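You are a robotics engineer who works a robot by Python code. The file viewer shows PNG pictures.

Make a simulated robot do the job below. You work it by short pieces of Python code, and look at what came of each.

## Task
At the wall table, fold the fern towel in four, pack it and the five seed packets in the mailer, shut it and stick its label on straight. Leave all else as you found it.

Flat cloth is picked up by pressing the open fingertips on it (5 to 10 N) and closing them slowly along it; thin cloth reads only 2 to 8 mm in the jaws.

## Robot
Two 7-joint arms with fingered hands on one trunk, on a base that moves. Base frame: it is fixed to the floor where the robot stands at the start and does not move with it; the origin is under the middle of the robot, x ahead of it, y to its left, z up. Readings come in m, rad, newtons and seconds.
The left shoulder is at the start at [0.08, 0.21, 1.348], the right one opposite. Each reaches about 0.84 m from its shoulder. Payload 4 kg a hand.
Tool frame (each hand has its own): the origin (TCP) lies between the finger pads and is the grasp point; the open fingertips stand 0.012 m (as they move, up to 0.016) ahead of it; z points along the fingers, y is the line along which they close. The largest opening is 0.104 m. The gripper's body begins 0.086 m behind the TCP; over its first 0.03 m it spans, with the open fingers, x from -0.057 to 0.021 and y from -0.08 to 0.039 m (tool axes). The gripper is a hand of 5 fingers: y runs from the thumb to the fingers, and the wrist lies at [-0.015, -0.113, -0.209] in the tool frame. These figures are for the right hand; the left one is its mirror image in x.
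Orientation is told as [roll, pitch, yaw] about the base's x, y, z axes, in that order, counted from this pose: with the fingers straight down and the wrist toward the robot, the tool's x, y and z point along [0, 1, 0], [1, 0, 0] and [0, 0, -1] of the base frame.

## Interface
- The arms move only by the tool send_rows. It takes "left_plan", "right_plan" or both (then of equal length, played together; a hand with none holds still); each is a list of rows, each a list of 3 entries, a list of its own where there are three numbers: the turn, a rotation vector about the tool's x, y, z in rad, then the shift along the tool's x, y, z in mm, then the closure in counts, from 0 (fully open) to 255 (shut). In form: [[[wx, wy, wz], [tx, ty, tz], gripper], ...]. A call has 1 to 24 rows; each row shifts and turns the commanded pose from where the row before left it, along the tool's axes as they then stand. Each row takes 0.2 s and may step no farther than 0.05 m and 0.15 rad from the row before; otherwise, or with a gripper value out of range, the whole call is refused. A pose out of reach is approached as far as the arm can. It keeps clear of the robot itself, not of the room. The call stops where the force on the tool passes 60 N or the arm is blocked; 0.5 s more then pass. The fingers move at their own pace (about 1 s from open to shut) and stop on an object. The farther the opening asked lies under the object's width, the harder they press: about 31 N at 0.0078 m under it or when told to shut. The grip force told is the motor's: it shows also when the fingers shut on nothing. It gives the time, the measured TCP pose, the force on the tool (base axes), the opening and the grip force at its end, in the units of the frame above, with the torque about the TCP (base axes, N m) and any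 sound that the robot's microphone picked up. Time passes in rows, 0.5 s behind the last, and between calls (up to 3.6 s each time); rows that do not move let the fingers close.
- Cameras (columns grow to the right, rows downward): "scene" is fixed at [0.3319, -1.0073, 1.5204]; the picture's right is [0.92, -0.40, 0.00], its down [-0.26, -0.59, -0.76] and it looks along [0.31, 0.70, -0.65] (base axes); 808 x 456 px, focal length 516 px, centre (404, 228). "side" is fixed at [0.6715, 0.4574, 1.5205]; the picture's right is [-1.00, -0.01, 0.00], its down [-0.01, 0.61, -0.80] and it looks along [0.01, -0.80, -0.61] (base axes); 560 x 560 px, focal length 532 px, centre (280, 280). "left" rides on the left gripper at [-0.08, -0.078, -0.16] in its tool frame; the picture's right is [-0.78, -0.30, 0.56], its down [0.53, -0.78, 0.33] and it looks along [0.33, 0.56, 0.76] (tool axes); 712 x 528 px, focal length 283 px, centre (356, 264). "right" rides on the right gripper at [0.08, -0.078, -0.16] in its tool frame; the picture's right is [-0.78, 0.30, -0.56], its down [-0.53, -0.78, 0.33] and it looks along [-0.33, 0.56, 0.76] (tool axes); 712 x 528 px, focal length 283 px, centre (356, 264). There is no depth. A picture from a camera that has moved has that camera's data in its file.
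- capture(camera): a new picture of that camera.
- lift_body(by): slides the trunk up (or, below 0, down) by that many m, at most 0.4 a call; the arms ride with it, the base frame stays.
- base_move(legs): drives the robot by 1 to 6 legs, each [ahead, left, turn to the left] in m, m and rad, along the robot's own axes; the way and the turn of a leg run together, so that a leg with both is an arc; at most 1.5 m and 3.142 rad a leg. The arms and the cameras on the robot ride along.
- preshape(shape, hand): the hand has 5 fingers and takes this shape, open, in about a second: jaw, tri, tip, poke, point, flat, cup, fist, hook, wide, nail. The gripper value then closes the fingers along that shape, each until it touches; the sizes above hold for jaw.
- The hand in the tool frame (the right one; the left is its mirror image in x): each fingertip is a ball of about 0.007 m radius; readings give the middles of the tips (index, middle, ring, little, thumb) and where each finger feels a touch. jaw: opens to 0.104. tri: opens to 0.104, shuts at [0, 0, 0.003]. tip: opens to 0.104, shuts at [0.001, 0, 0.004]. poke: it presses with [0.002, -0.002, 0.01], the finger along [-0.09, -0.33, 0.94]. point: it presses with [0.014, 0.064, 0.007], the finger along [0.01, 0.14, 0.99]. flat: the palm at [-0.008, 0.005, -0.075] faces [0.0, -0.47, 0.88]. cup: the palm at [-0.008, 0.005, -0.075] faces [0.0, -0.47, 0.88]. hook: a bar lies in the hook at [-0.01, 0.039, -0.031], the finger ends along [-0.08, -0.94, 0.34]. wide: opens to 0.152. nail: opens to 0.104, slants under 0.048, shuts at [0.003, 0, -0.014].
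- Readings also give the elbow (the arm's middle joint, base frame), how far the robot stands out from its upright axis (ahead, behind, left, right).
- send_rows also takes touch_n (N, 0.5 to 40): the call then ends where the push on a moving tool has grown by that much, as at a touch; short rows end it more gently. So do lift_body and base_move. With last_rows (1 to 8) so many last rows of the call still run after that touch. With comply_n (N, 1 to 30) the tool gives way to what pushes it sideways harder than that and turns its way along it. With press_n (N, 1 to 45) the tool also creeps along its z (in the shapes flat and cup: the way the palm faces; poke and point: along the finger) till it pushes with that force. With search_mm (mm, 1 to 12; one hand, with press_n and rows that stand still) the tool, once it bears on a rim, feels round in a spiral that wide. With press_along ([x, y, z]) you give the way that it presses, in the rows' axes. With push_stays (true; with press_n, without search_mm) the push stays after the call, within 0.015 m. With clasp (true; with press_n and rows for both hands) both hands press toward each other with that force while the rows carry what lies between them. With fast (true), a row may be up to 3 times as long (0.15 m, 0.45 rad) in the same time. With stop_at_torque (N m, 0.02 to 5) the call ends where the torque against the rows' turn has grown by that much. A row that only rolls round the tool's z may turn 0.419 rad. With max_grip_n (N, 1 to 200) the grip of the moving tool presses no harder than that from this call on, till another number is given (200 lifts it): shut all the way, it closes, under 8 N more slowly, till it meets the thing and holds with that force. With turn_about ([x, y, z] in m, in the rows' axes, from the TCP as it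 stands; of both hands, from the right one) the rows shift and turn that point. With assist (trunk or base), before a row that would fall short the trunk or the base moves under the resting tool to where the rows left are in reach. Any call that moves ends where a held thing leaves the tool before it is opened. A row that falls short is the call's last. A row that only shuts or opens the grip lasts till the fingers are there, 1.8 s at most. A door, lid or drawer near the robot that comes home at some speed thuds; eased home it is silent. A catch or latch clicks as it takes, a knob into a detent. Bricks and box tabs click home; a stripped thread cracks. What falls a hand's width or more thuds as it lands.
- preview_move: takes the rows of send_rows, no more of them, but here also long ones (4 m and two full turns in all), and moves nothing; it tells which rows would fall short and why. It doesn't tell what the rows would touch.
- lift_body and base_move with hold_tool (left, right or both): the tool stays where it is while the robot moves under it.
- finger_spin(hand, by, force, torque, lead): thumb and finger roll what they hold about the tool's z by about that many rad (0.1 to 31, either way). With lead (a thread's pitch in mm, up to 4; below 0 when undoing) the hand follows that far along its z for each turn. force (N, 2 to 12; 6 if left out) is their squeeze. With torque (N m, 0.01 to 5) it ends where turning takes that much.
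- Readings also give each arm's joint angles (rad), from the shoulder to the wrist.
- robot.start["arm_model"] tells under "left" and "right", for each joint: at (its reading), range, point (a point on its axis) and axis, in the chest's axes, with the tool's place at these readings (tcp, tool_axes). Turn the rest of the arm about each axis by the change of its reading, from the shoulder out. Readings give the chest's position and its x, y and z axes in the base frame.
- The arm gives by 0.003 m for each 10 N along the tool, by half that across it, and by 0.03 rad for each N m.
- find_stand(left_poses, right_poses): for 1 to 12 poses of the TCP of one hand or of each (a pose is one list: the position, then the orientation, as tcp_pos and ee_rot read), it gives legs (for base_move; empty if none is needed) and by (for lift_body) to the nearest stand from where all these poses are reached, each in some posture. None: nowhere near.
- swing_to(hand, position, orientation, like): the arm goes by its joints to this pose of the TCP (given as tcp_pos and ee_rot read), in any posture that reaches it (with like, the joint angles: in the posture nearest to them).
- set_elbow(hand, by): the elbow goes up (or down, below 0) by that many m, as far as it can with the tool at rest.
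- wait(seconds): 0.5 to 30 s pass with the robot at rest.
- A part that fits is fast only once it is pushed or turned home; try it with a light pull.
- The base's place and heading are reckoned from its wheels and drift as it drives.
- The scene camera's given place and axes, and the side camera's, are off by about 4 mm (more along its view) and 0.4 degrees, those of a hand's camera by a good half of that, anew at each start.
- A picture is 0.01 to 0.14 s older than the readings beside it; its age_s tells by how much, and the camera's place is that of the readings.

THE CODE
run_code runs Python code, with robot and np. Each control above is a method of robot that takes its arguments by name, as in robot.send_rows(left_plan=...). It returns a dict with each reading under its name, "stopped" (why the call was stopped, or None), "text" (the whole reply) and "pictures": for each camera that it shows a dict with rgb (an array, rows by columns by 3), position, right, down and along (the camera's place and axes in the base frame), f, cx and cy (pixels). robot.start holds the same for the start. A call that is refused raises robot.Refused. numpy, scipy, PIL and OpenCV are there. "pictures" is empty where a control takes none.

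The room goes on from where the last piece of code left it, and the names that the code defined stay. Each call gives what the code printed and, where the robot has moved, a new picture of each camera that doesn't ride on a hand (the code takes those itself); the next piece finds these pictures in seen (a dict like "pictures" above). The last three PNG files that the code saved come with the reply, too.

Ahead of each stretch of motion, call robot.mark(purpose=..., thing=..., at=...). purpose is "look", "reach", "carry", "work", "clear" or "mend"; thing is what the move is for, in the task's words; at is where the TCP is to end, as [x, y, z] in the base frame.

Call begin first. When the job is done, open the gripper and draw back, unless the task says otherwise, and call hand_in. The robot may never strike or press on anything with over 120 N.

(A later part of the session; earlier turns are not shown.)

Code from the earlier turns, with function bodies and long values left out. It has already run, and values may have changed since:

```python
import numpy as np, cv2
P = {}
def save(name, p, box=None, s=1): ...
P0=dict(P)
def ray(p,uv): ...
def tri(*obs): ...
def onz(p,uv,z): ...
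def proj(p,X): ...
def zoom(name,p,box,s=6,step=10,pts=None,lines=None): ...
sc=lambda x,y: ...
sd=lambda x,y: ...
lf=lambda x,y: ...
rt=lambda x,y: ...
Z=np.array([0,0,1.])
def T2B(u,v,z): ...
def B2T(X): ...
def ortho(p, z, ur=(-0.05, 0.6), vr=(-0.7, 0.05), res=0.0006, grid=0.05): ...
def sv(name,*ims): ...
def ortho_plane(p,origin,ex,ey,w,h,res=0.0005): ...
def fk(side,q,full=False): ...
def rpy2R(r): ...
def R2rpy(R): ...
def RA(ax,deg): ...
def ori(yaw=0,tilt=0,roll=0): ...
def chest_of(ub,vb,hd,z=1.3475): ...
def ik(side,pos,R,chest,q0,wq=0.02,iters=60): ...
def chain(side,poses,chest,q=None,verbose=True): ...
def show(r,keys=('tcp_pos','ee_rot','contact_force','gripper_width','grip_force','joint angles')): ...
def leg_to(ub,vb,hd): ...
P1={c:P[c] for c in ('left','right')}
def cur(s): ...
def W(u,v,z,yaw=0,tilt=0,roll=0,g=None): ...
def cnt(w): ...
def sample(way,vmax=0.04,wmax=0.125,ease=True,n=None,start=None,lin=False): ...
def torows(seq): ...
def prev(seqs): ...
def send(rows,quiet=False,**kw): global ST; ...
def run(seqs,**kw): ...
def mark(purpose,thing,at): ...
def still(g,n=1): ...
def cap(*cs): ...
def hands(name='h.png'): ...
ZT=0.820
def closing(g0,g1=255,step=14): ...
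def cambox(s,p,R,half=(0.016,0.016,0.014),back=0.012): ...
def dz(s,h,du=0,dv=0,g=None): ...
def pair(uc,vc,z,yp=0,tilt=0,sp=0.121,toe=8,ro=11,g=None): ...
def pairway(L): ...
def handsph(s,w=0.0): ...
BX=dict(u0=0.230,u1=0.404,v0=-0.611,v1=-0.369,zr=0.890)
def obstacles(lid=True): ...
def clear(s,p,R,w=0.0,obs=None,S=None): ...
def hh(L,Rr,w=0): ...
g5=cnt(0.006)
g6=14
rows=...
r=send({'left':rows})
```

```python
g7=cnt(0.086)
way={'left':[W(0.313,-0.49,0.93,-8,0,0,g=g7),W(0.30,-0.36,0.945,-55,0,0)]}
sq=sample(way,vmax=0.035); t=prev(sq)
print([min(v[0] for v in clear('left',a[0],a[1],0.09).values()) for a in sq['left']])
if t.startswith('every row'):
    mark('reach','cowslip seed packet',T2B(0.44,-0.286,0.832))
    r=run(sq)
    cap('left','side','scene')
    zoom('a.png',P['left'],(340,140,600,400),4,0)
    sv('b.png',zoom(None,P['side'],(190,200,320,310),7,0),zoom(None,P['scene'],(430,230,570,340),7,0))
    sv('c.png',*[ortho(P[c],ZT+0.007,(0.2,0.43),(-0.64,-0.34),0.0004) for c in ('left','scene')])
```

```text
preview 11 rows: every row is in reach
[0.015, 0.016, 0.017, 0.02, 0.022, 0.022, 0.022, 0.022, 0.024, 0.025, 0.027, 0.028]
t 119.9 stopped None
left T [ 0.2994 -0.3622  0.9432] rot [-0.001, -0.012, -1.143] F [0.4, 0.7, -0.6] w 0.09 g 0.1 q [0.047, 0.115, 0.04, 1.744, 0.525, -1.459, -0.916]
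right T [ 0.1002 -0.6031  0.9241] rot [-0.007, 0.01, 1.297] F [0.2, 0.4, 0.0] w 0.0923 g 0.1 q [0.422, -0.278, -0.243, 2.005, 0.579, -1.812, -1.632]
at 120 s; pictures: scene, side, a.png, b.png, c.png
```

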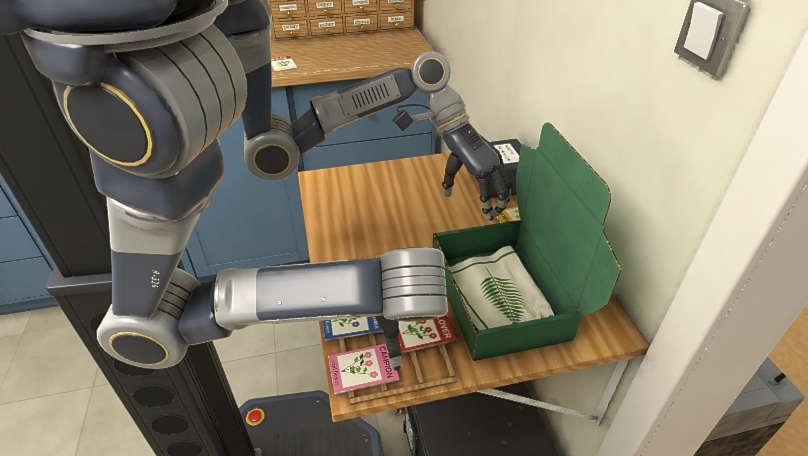

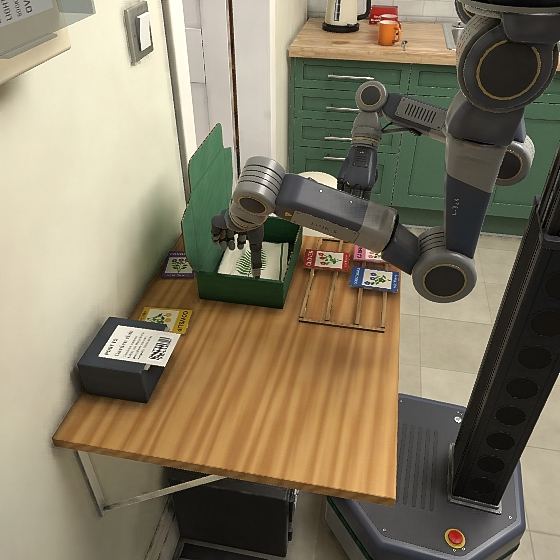

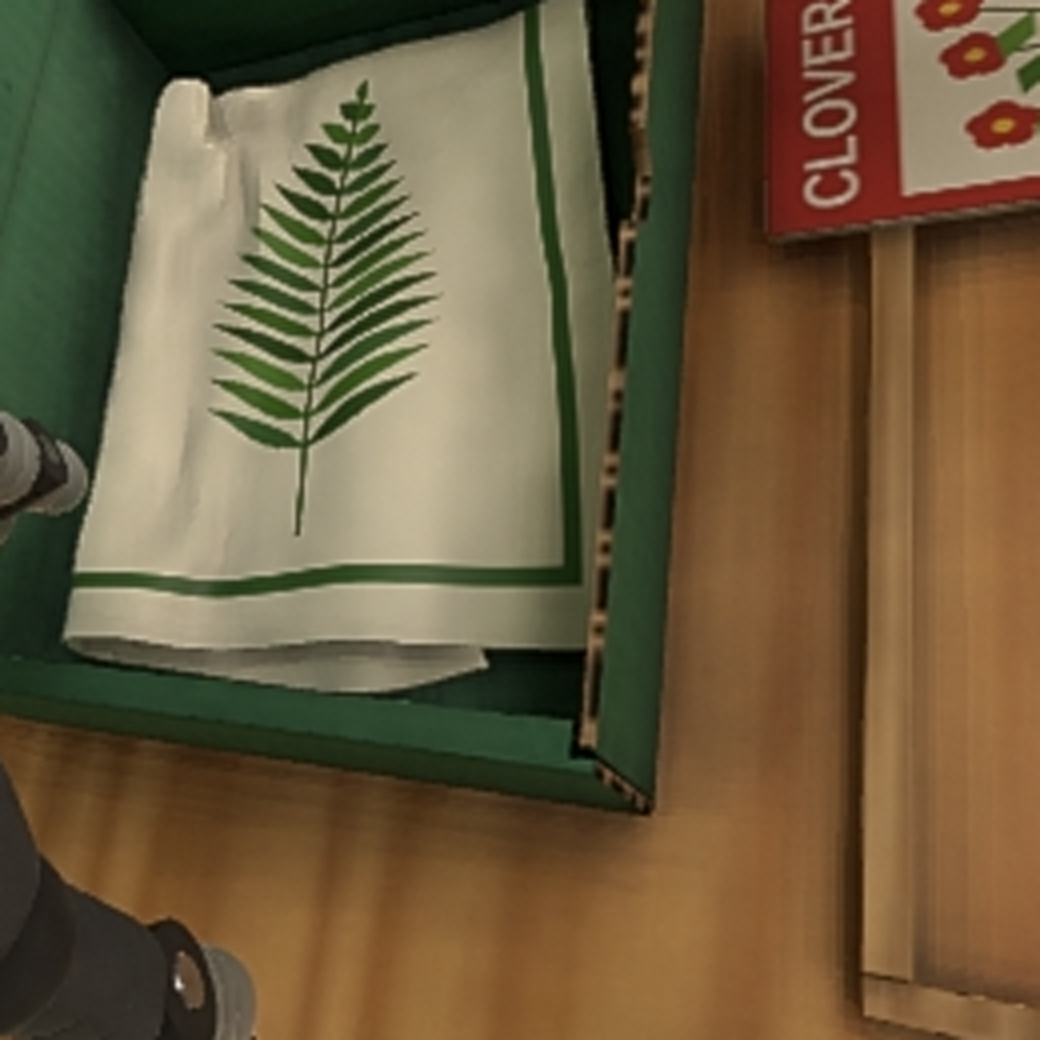

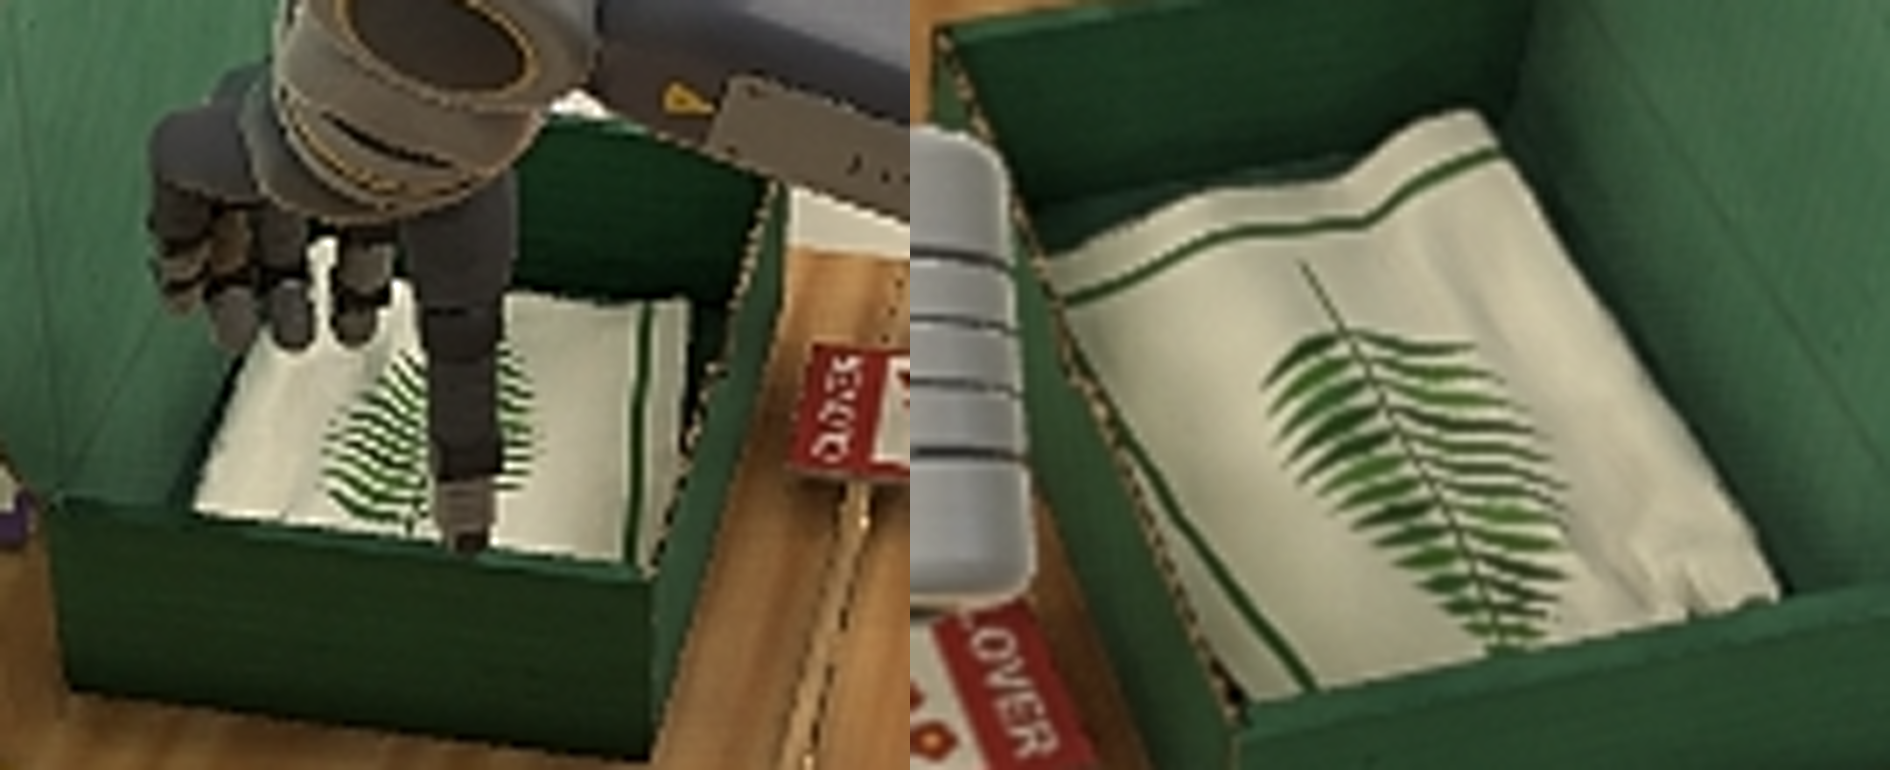

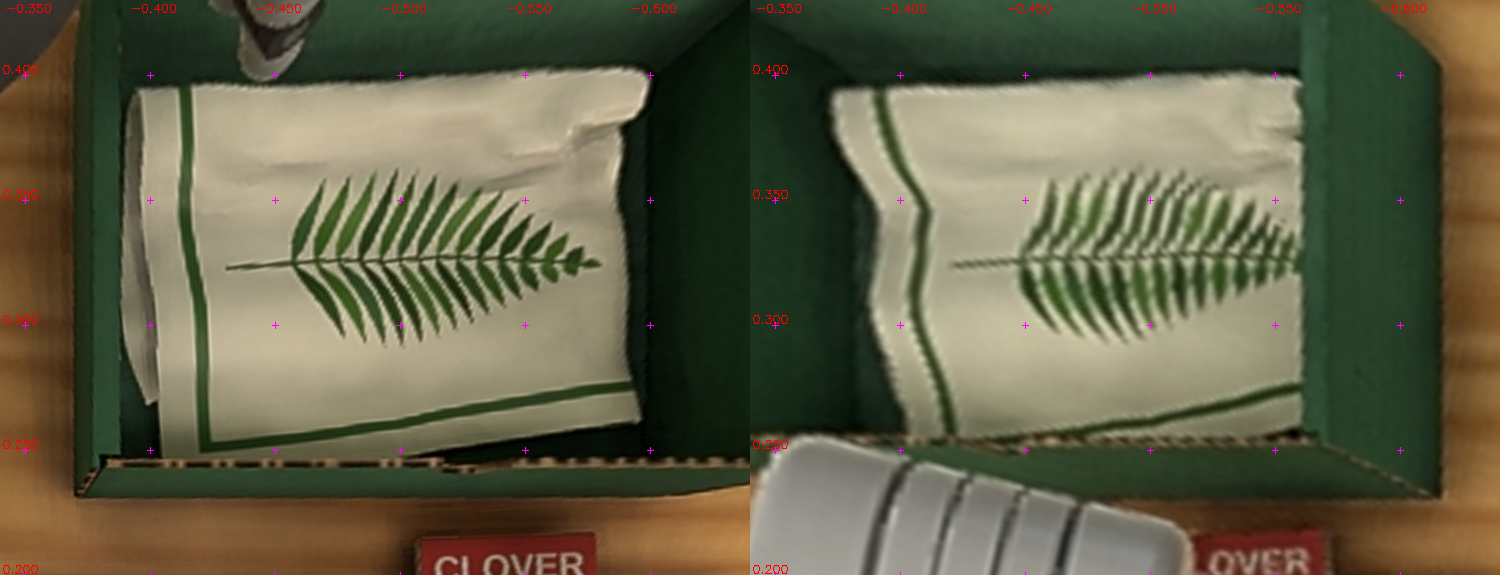

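```python
cap('right')
sv('a.png',ortho(P['right'],0.8355,(-0.02,0.24),(-0.68,-0.42),0.0003),ortho(P['left'],0.8355,(-0.02,0.24),(-0.68,-0.42),0.0003))
zoom('b.png',P['right'],(140,160,430,400),5,20)
sv('c.png',ortho(P1['left'],0.825,(0.37,0.54),(-0.36,-0.18),0.0003),ortho(P0['side'],0.825,(0.37,0.54),(-0.56,-0.22),0.0003))
```

```text
at 120 s; pictures: a.png, b.png, c.png
```

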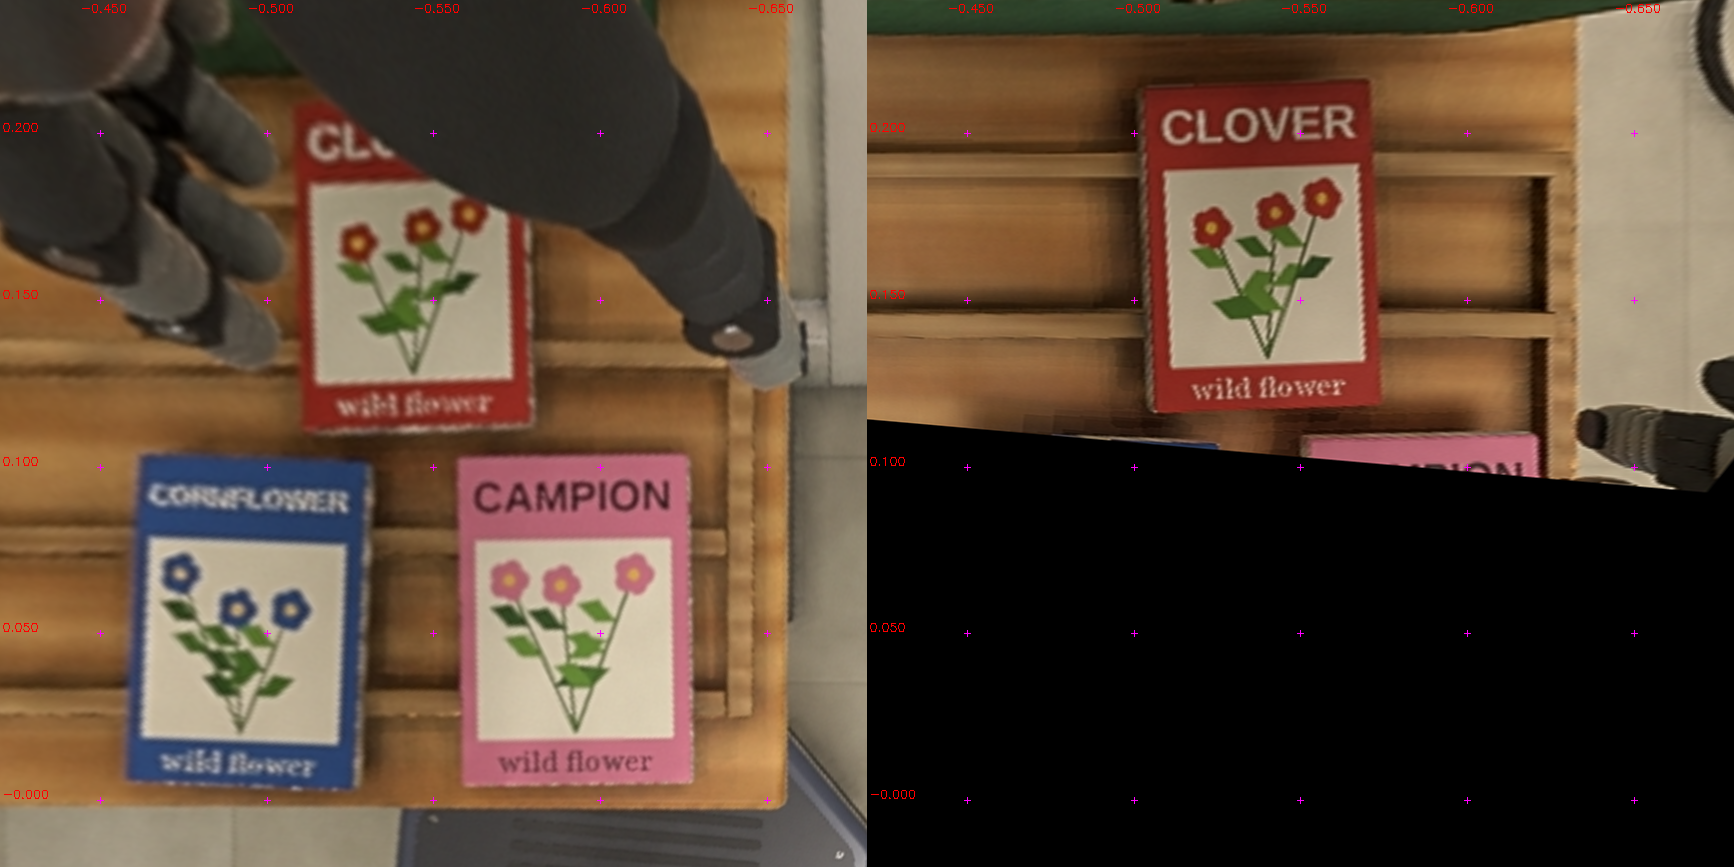

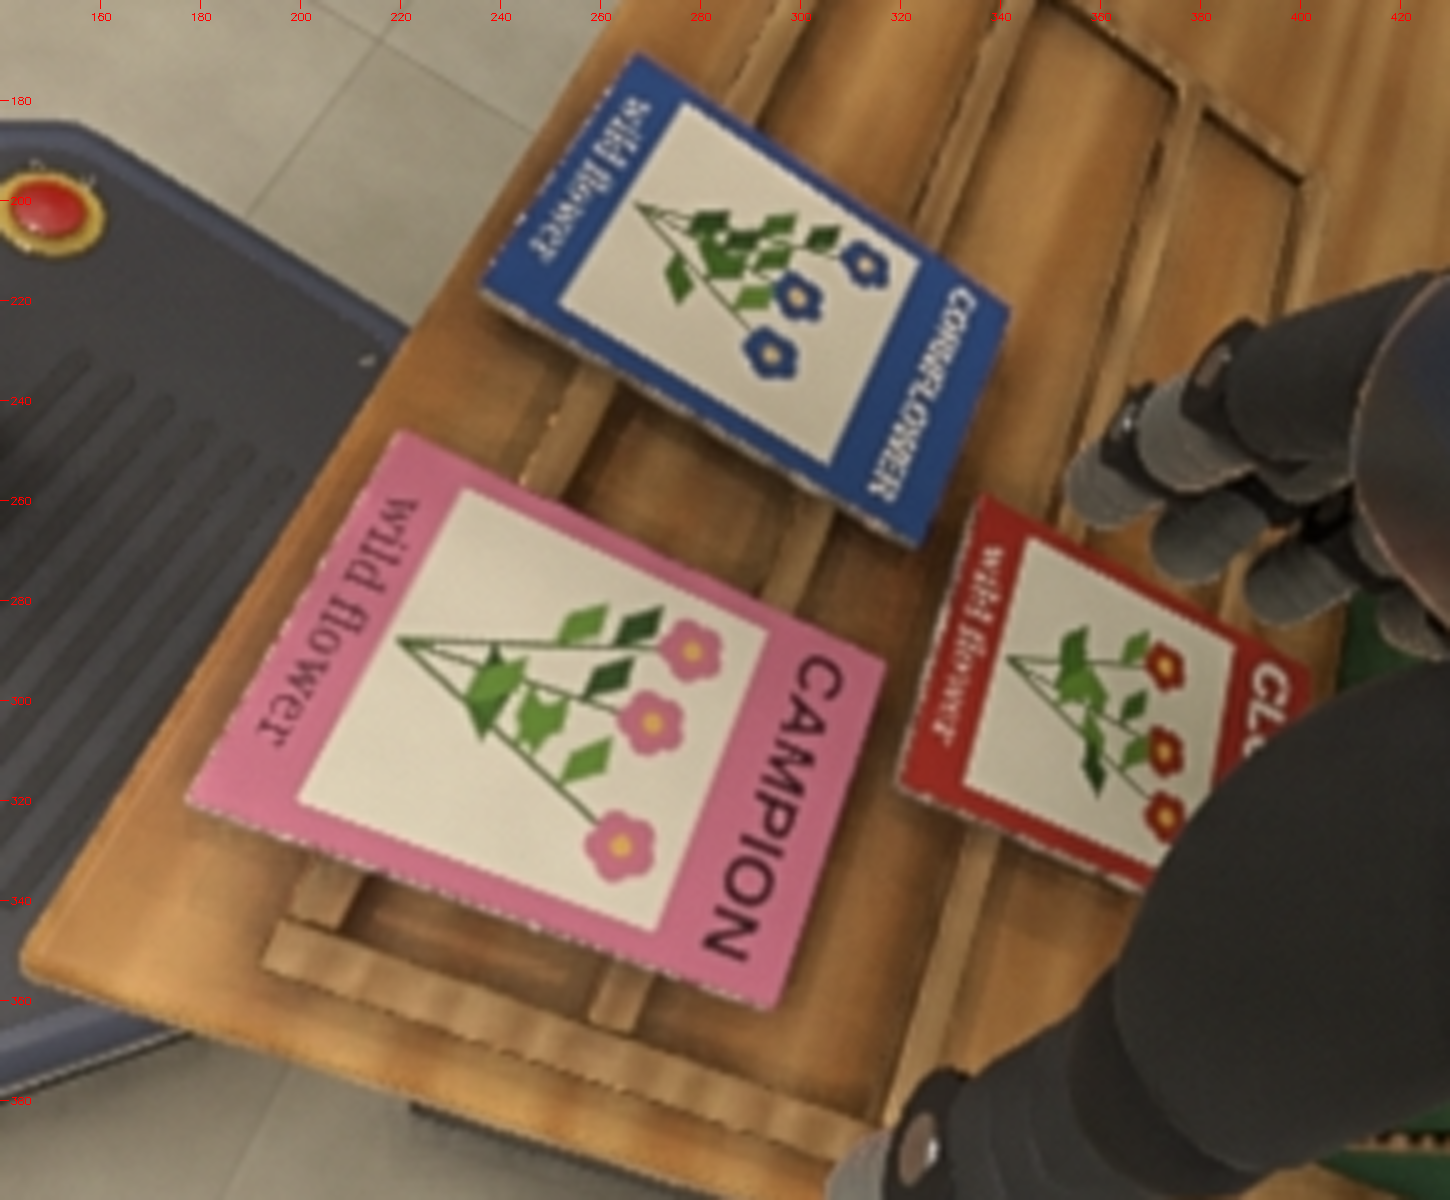

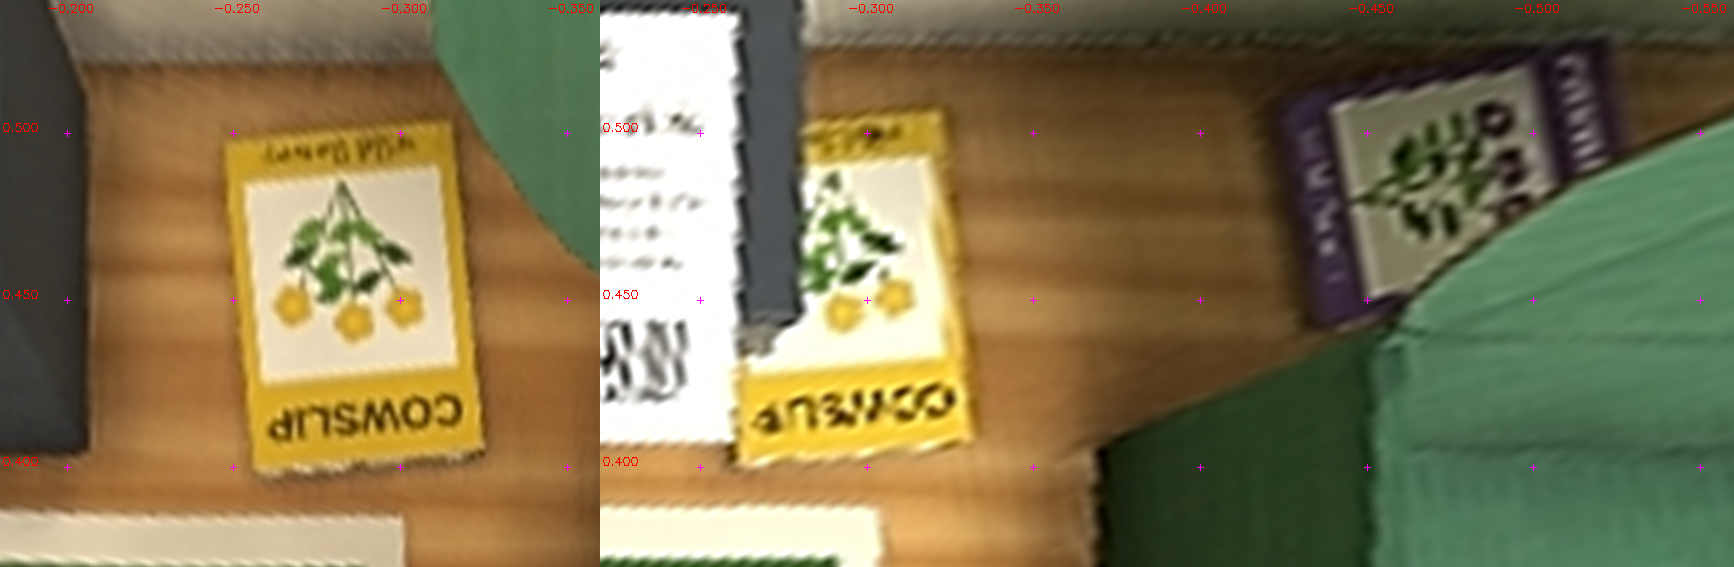

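```python
def obstacles(lid=True):
    b=BX; o={'front':((b['u0'],b['v0'],ZT),(b['u0']+0.003,b['v1'],b['zr'])),'back':((b['u1']-0.003,b['v0'],ZT),(b['u1'],b['v1'],b['zr'])),
     'lwall':((b['u0'],b['v1']-0.011,ZT),(b['u1'],b['v1'],b['zr'])),'rwall':((b['u0'],b['v0'],ZT),(b['u1'],b['v0']+0.011,b['zr'])),
     'printer':((0.405,-0.208,ZT),(0.515,-0.088,0.896)),'label':((0.372,-0.19,0.894),(0.49,-0.11,0.898)),'wall':((0.522,-0.7,0),(0.7,0.5,2))}
    if lid:
        o['lid']=((b['u1']-0.003,b['v0']+0.01,b['zr']),(b['u1'],b['v1']-0.01,1.116))
        for i,(z0,e) in enumerate([(0.89,0.012),(0.905,0.022),(0.92,0.032),(0.94,0.046)]):
            o['dust%d'%i]=((b['u1']-0.003,b['v0']-e,z0),(b['u1'],b['v1']+e,1.045))
    return o
def minclr(s,seq,w,obs=None):
    out=[]
    for a in seq:
        c=clear(s,a[0],a[1],w,obs); k=min(c,key=lambda k:c[k][0]); out.append('%s:%.3f/%d'%(k,*c[k]))
    return ' '.join(out)
g7=cnt(0.085)
way={'left':[W(0.33,-0.295,0.90,-76,0,0,g=g7),W(0.385,-0.28,0.856,-85,0,0),W(0.443,-0.2867,0.843,-85,0,0)],
     'right':[W(0.075,-0.598,0.895,88,0,0,g=g7),W(0.056,-0.592,0.866,90.7,0,0),W(0.051,-0.591,0.85,90.7,0,0)]}
sq=sample(way,vmax=0.03); t=prev(sq); print(minclr('left',sq['left'],0.085))
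if t.startswith('every row'):
    mark('reach','cowslip and campion seed packets',T2B(0.443,-0.2867,0.832))
    r=run(sq); hands()
    sv('a.png',ortho(P['left'],0.824,(0.37,0.54),(-0.50,-0.2),0.0003),ortho(P['right'],0.832,(-0.02,0.15),(-0.68,-0.5),0.0003))
```

```text
preview 10 rows: every row is in reach
lid:0.029/16 dust0:0.028/16 dust0:0.024/16 lwall:0.016/0 dust3:0.007/17 dust3:0.002/17 dust1:0.006/12 dust0:0.010/7 printer:0.010/22 printer:0.013/22 printer:0.015/22
t 122.4 stopped None
left T [ 0.4433 -0.2865  0.8415] rot [-0.005, 0.009, -1.669] F [-0.6, -0.4, 0.2] w 0.0895 g 0.0 q [0.243, 0.892, 0.068, 0.304, 0.599, -1.328, -1.869]
right T [ 0.0502 -0.5902  0.8482] rot [0.005, -0.004, 1.401] F [-0.6, -0.3, -0.1] w 0.084 g 0.0 q [0.417, -0.443, -0.19, 1.847, 0.527, -1.639, -1.929]
at 122 s; pictures: scene, side, h.png, a.png
```

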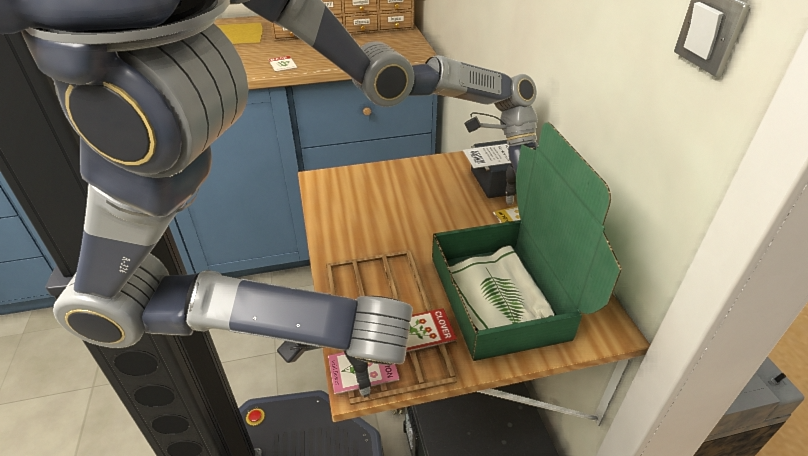

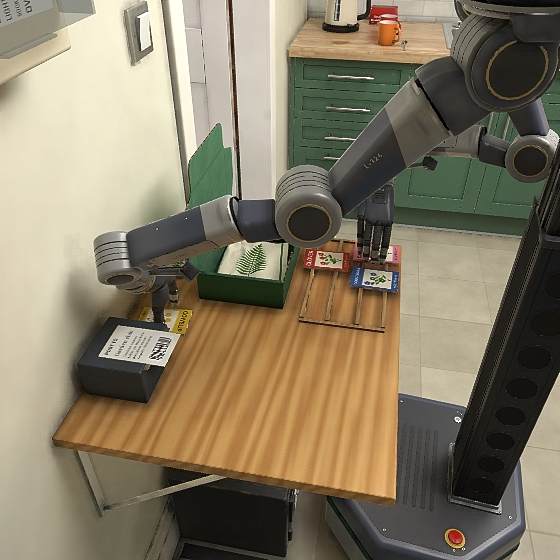

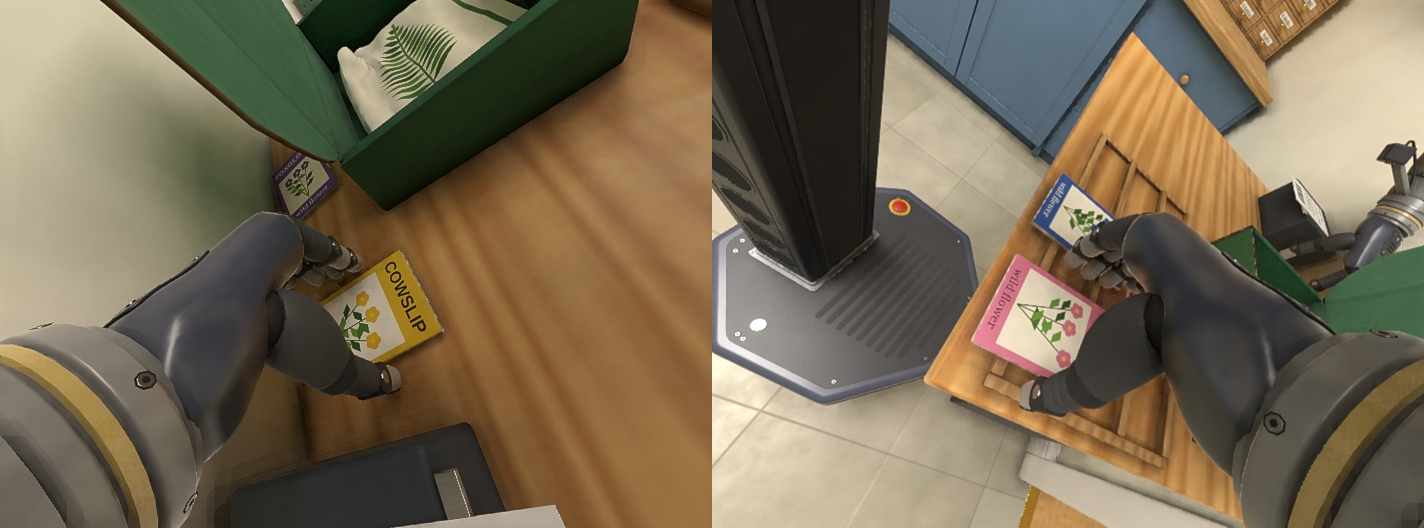

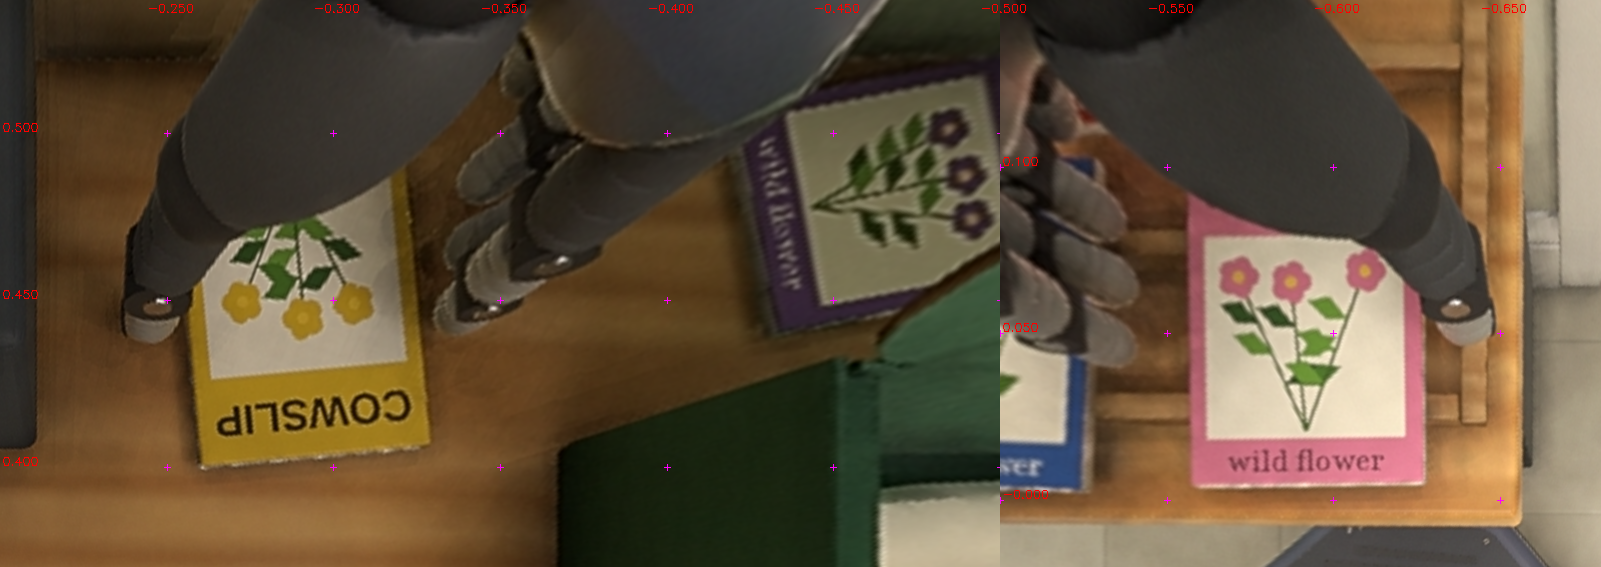

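```python
g8=cnt(0.080)
way={'left':[W(0.443,-0.2905,0.8335,-84.5,0.5,0,g=g8)],'right':[W(0.050,-0.5915,0.838,90.5,-1.5,0,g=g8)]}
sq=sample(way,n=3)
r=send({s:[[a,b,g8] for a,b,c in torows(q)]+still(g8,3) for s,q in sq.items()},press_n=2.5); print(r['left_torque'],r['right_torque'])
r=send({s:still(255,4) for s in ('left','right')},max_grip_n=12); print(r['text']); hands()
```

```text
t 124.1 stopped None
left T [ 0.442  -0.2899  0.8306] rot [0.003, -0.016, -1.659] F [0.2, 0.2, 0.7] w 0.0793 g 0.0 q [0.246, 0.902, 0.084, 0.239, 0.62, -1.283, -1.913]
right T [ 0.0496 -0.591   0.8372] rot [-0.005, 0.018, 1.401] F [-0.7, 0.1, 2.1] w 0.0828 g 0.0 q [0.408, -0.452, -0.192, 1.82, 0.511, -1.588, -1.943]
[0.04, 0.02, 0.01] [0.1, -0.13, 0.03]
t 126.1 stopped None
left T [ 0.4432 -0.2885  0.8346] rot [0.005, -0.016, -1.657] F [-0.3, 0.9, 4.2] w 0.06 g 4.8 q [0.246, 0.902, 0.084, 0.244, 0.618, -1.288, -1.909]
right T [ 0.0493 -0.5926  0.8366] rot [-0.006, 0.022, 1.4] F [0.2, 1.3, 1.8] w 0.068 g 12.1 q [0.407, -0.449, -0.194, 1.82, 0.508, -1.59, -1.939]
t: 126.1
left_tcp_pos: [0.8993, -0.3172, 0.8346]
left_ee_rot: [0.005, -0.016, -1.657]
left_contact_force: [-0.3, 0.9, 4.2]
left_mean force: [-0.14, 0.5, 1.92]
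left_torque: [0.02, 0.02, -0.01]
left_gripper_width: 0.06
left_grip_force: 4.8
left_shape: jaw
left_fingertips: [[-0.0061, 0.036, 0.0036], [0.011, 0.036, 0.0039], [0.0272, 0.0321, -0.0006], [0.0431, 0.0337, -0.0116], [-0.0004, -0.0394, 0.0026]]
left_touch: [[-0.0059, 0.0326, 0.0093], [0.0105, 0.0325, 0.0089], -, -, [-0.0001, -0.0372, 0.0083]]
left_joint angles: [0.246, 0.902, 0.084, 0.244, 0.618, -1.288, -1.909]
left_elbow: [0.6399, -0.2042, 1.1473]
right_tcp_pos: [0.457, -0.5452, 0.8366]
right_ee_rot: [-0.006, 0.022, 1.4]
right_contact_force: [0.2, 1.3, 1.8]
right_mean force: [0.12, 0.77, 2.63]
right_torque: [0.05, -0.04, 0.02]
right_gripper_width: 0.068
right_grip_force: 12.1
right_shape: jaw
right_fingertips: [[0.0062, 0.0362, 0.0037], [-0.0113, 0.0366, 0.0043], [-0.0277, 0.0357, -0.0008], [-0.043, 0.0431, -0.0116], [0.0013, -0.0435, 0.0042]]
right_touch: [[0.006, 0.0328, 0.0037], [-0.0107, 0.031, 0.0037], [-0.0297, 0.0353, 0.0054], -, [0.0008, -0.0381, 0.0041]]
right_joint angles: [0.407, -0.449, -0.194, 1.82, 0.508, -1.59, -1.939]
right_elbow: [0.1864, -0.513, 1.086]
left joints allow a turn about the tool's z of: [0.0, -3.142]
right joints allow a turn about the tool's z of: [0.175, -1.047]
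trunk travel left (down, up): [-0.723, 0.117]
robot x, y, heading: [0.2842, -0.3759, -0.27]
stands out: [0.642, 0.27, 0.399, 0.294]
chest position: [0.2863, -0.3786, 1.3481]
chest axes: [[0.9643, -0.2647, -0.0012], [0.2647, 0.9643, -0.0005], [0.0013, 0.0001, 1.0]]
at 126 s; pictures: scene, side, h.png
```

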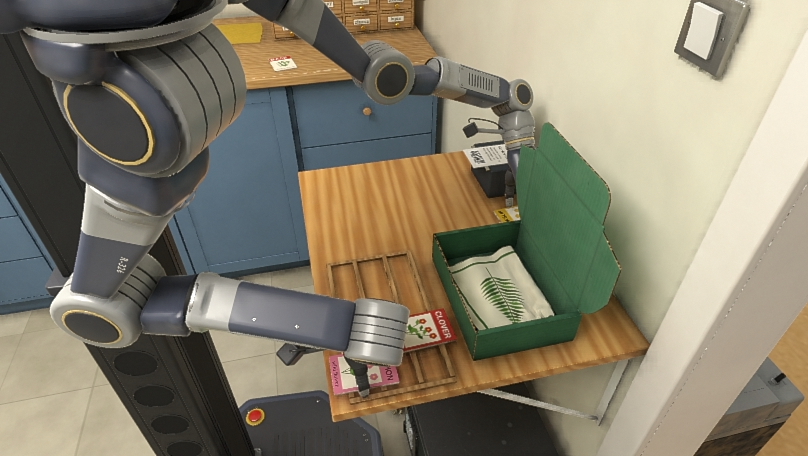

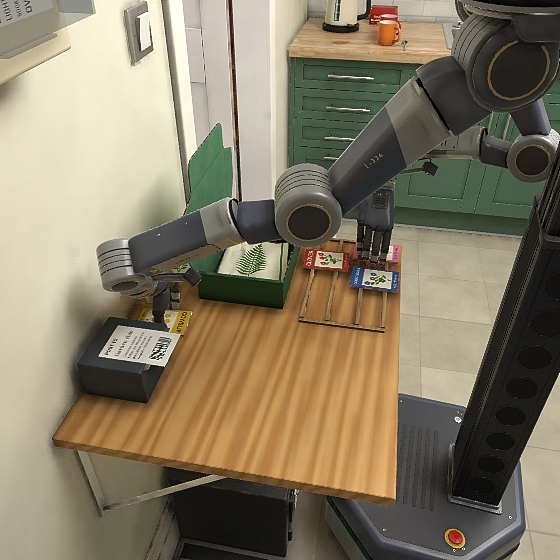

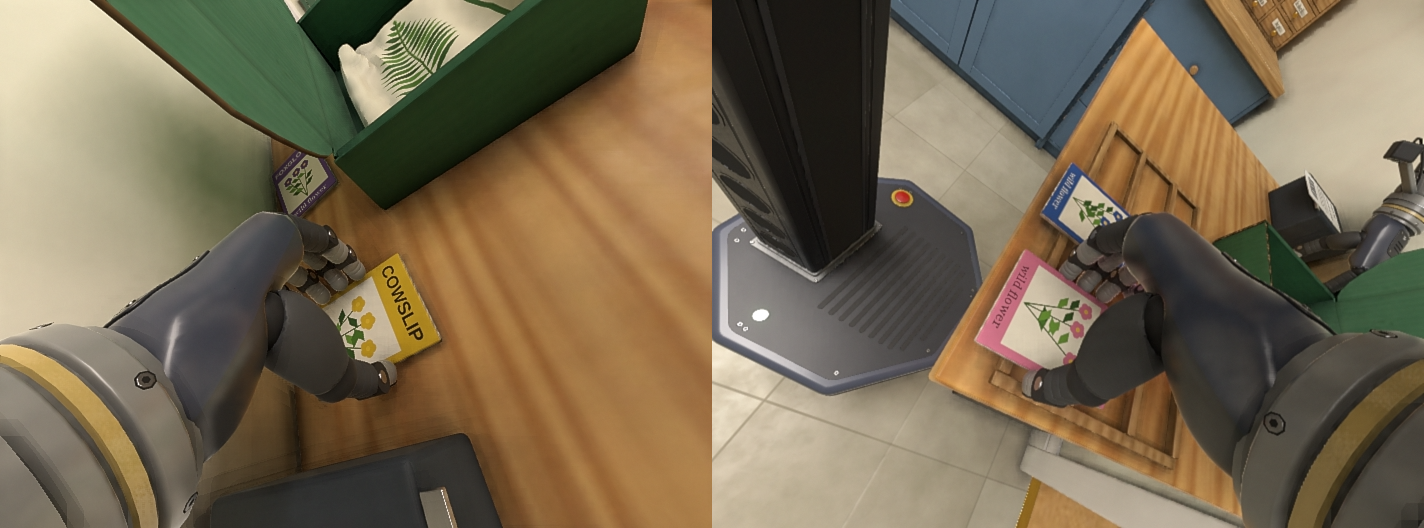

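```python
p,R=cur('right')
way={'right':[(p+0.02*Z,R,255),W(0.10,-0.58,0.905,90,0,0),W(0.19,-0.555,0.925,90,0,0),W(0.30,-0.533,0.915,90,0,0),W(0.303,-0.531,0.846,90,0,0)]}
sq=sample(way,vmax=0.032); t=prev(sq); print(minclr('right',sq['right'],0.08))
if t.startswith('every row'):
    mark('carry','campion seed packet',sq['right'][-1][0])
    r=run(sq); print(r.get('right_touch'),r.get('left_touch')); hands()
```

```text
preview 15 rows: every row is in reach
front:0.125/19 front:0.128/17 front:0.123/16 front:0.103/15 front:0.082/15 front:0.063/15 front:0.048/15 front:0.035/10 front:0.026/5 front:0.023/0 rwall:0.024/20 rwall:0.023/20 rwall:0.019/20 rwall:0.010/21 rwall:0.007/21 rwall:0.006/22
t 128.3 stopped stopped in row 9 (right hand): the held thing left the tool; the commanded pose is now the measured one
left T [ 0.443  -0.2885  0.8349] rot [0.003, -0.014, -1.659] F [-0.3, 0.4, 0.3] w 0.0501 g 12.0 q [0.244, 0.897, 0.082, 0.262, 0.616, -1.297, -1.901]
right T [ 0.1977 -0.5502  0.9237] rot [0.01, 0.007, 1.391] F [-0.6, 0.3, 0.8] w 0.031 g 0.0 q [0.293, 0.127, -0.473, 1.682, 0.702, -1.698, -1.349]
None [[-0.0103, 0.0328, 0.0118], [0.0142, 0.0335, 0.0107], None, None, [0.0043, -0.0361, 0.0107]]
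at 129 s; pictures: scene, side, h.png
```

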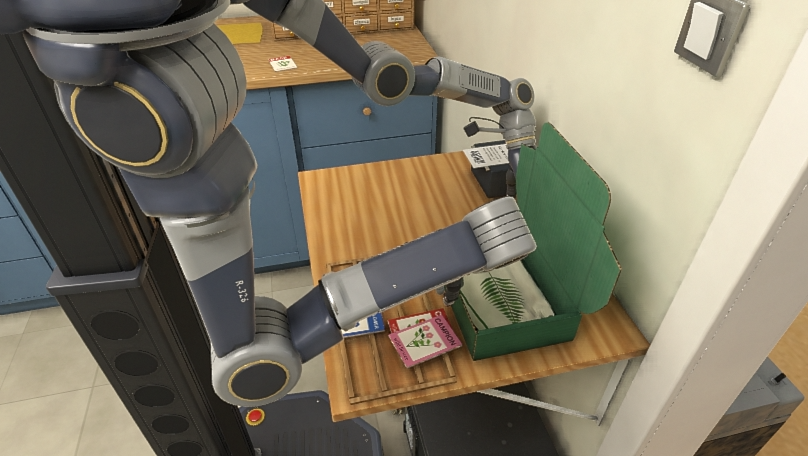

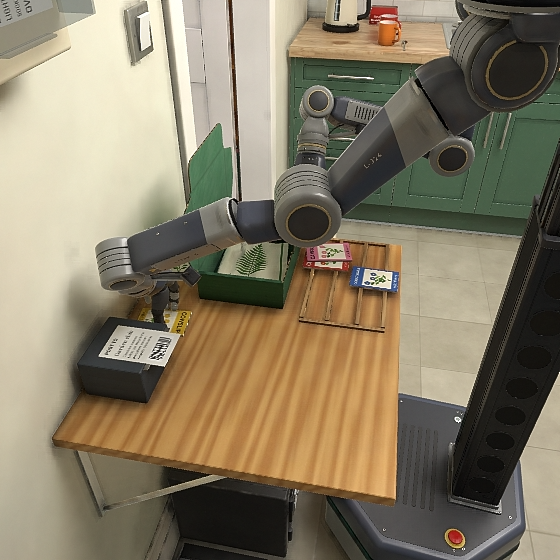

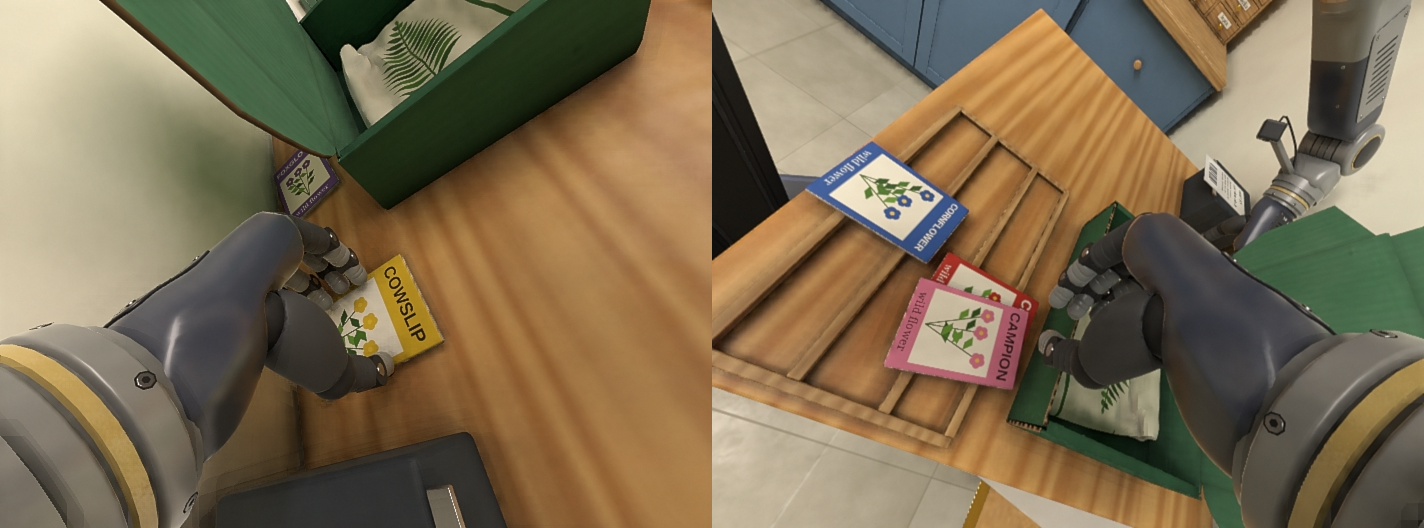

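```python
cap('right','scene','side')
sv('a.png',ortho(P['right'],0.835,(-0.02,0.26),(-0.68,-0.42),0.0003),ortho(P['scene'],0.835,(-0.02,0.26),(-0.68,-0.42),0.0003))
zoom('b.png',P['right'],(150,220,400,430),5,20)
zoom('c.png',P['scene'],(370,290,480,390),10,10)
```

```text
at 129 s; pictures: a.png, b.png, c.png
```

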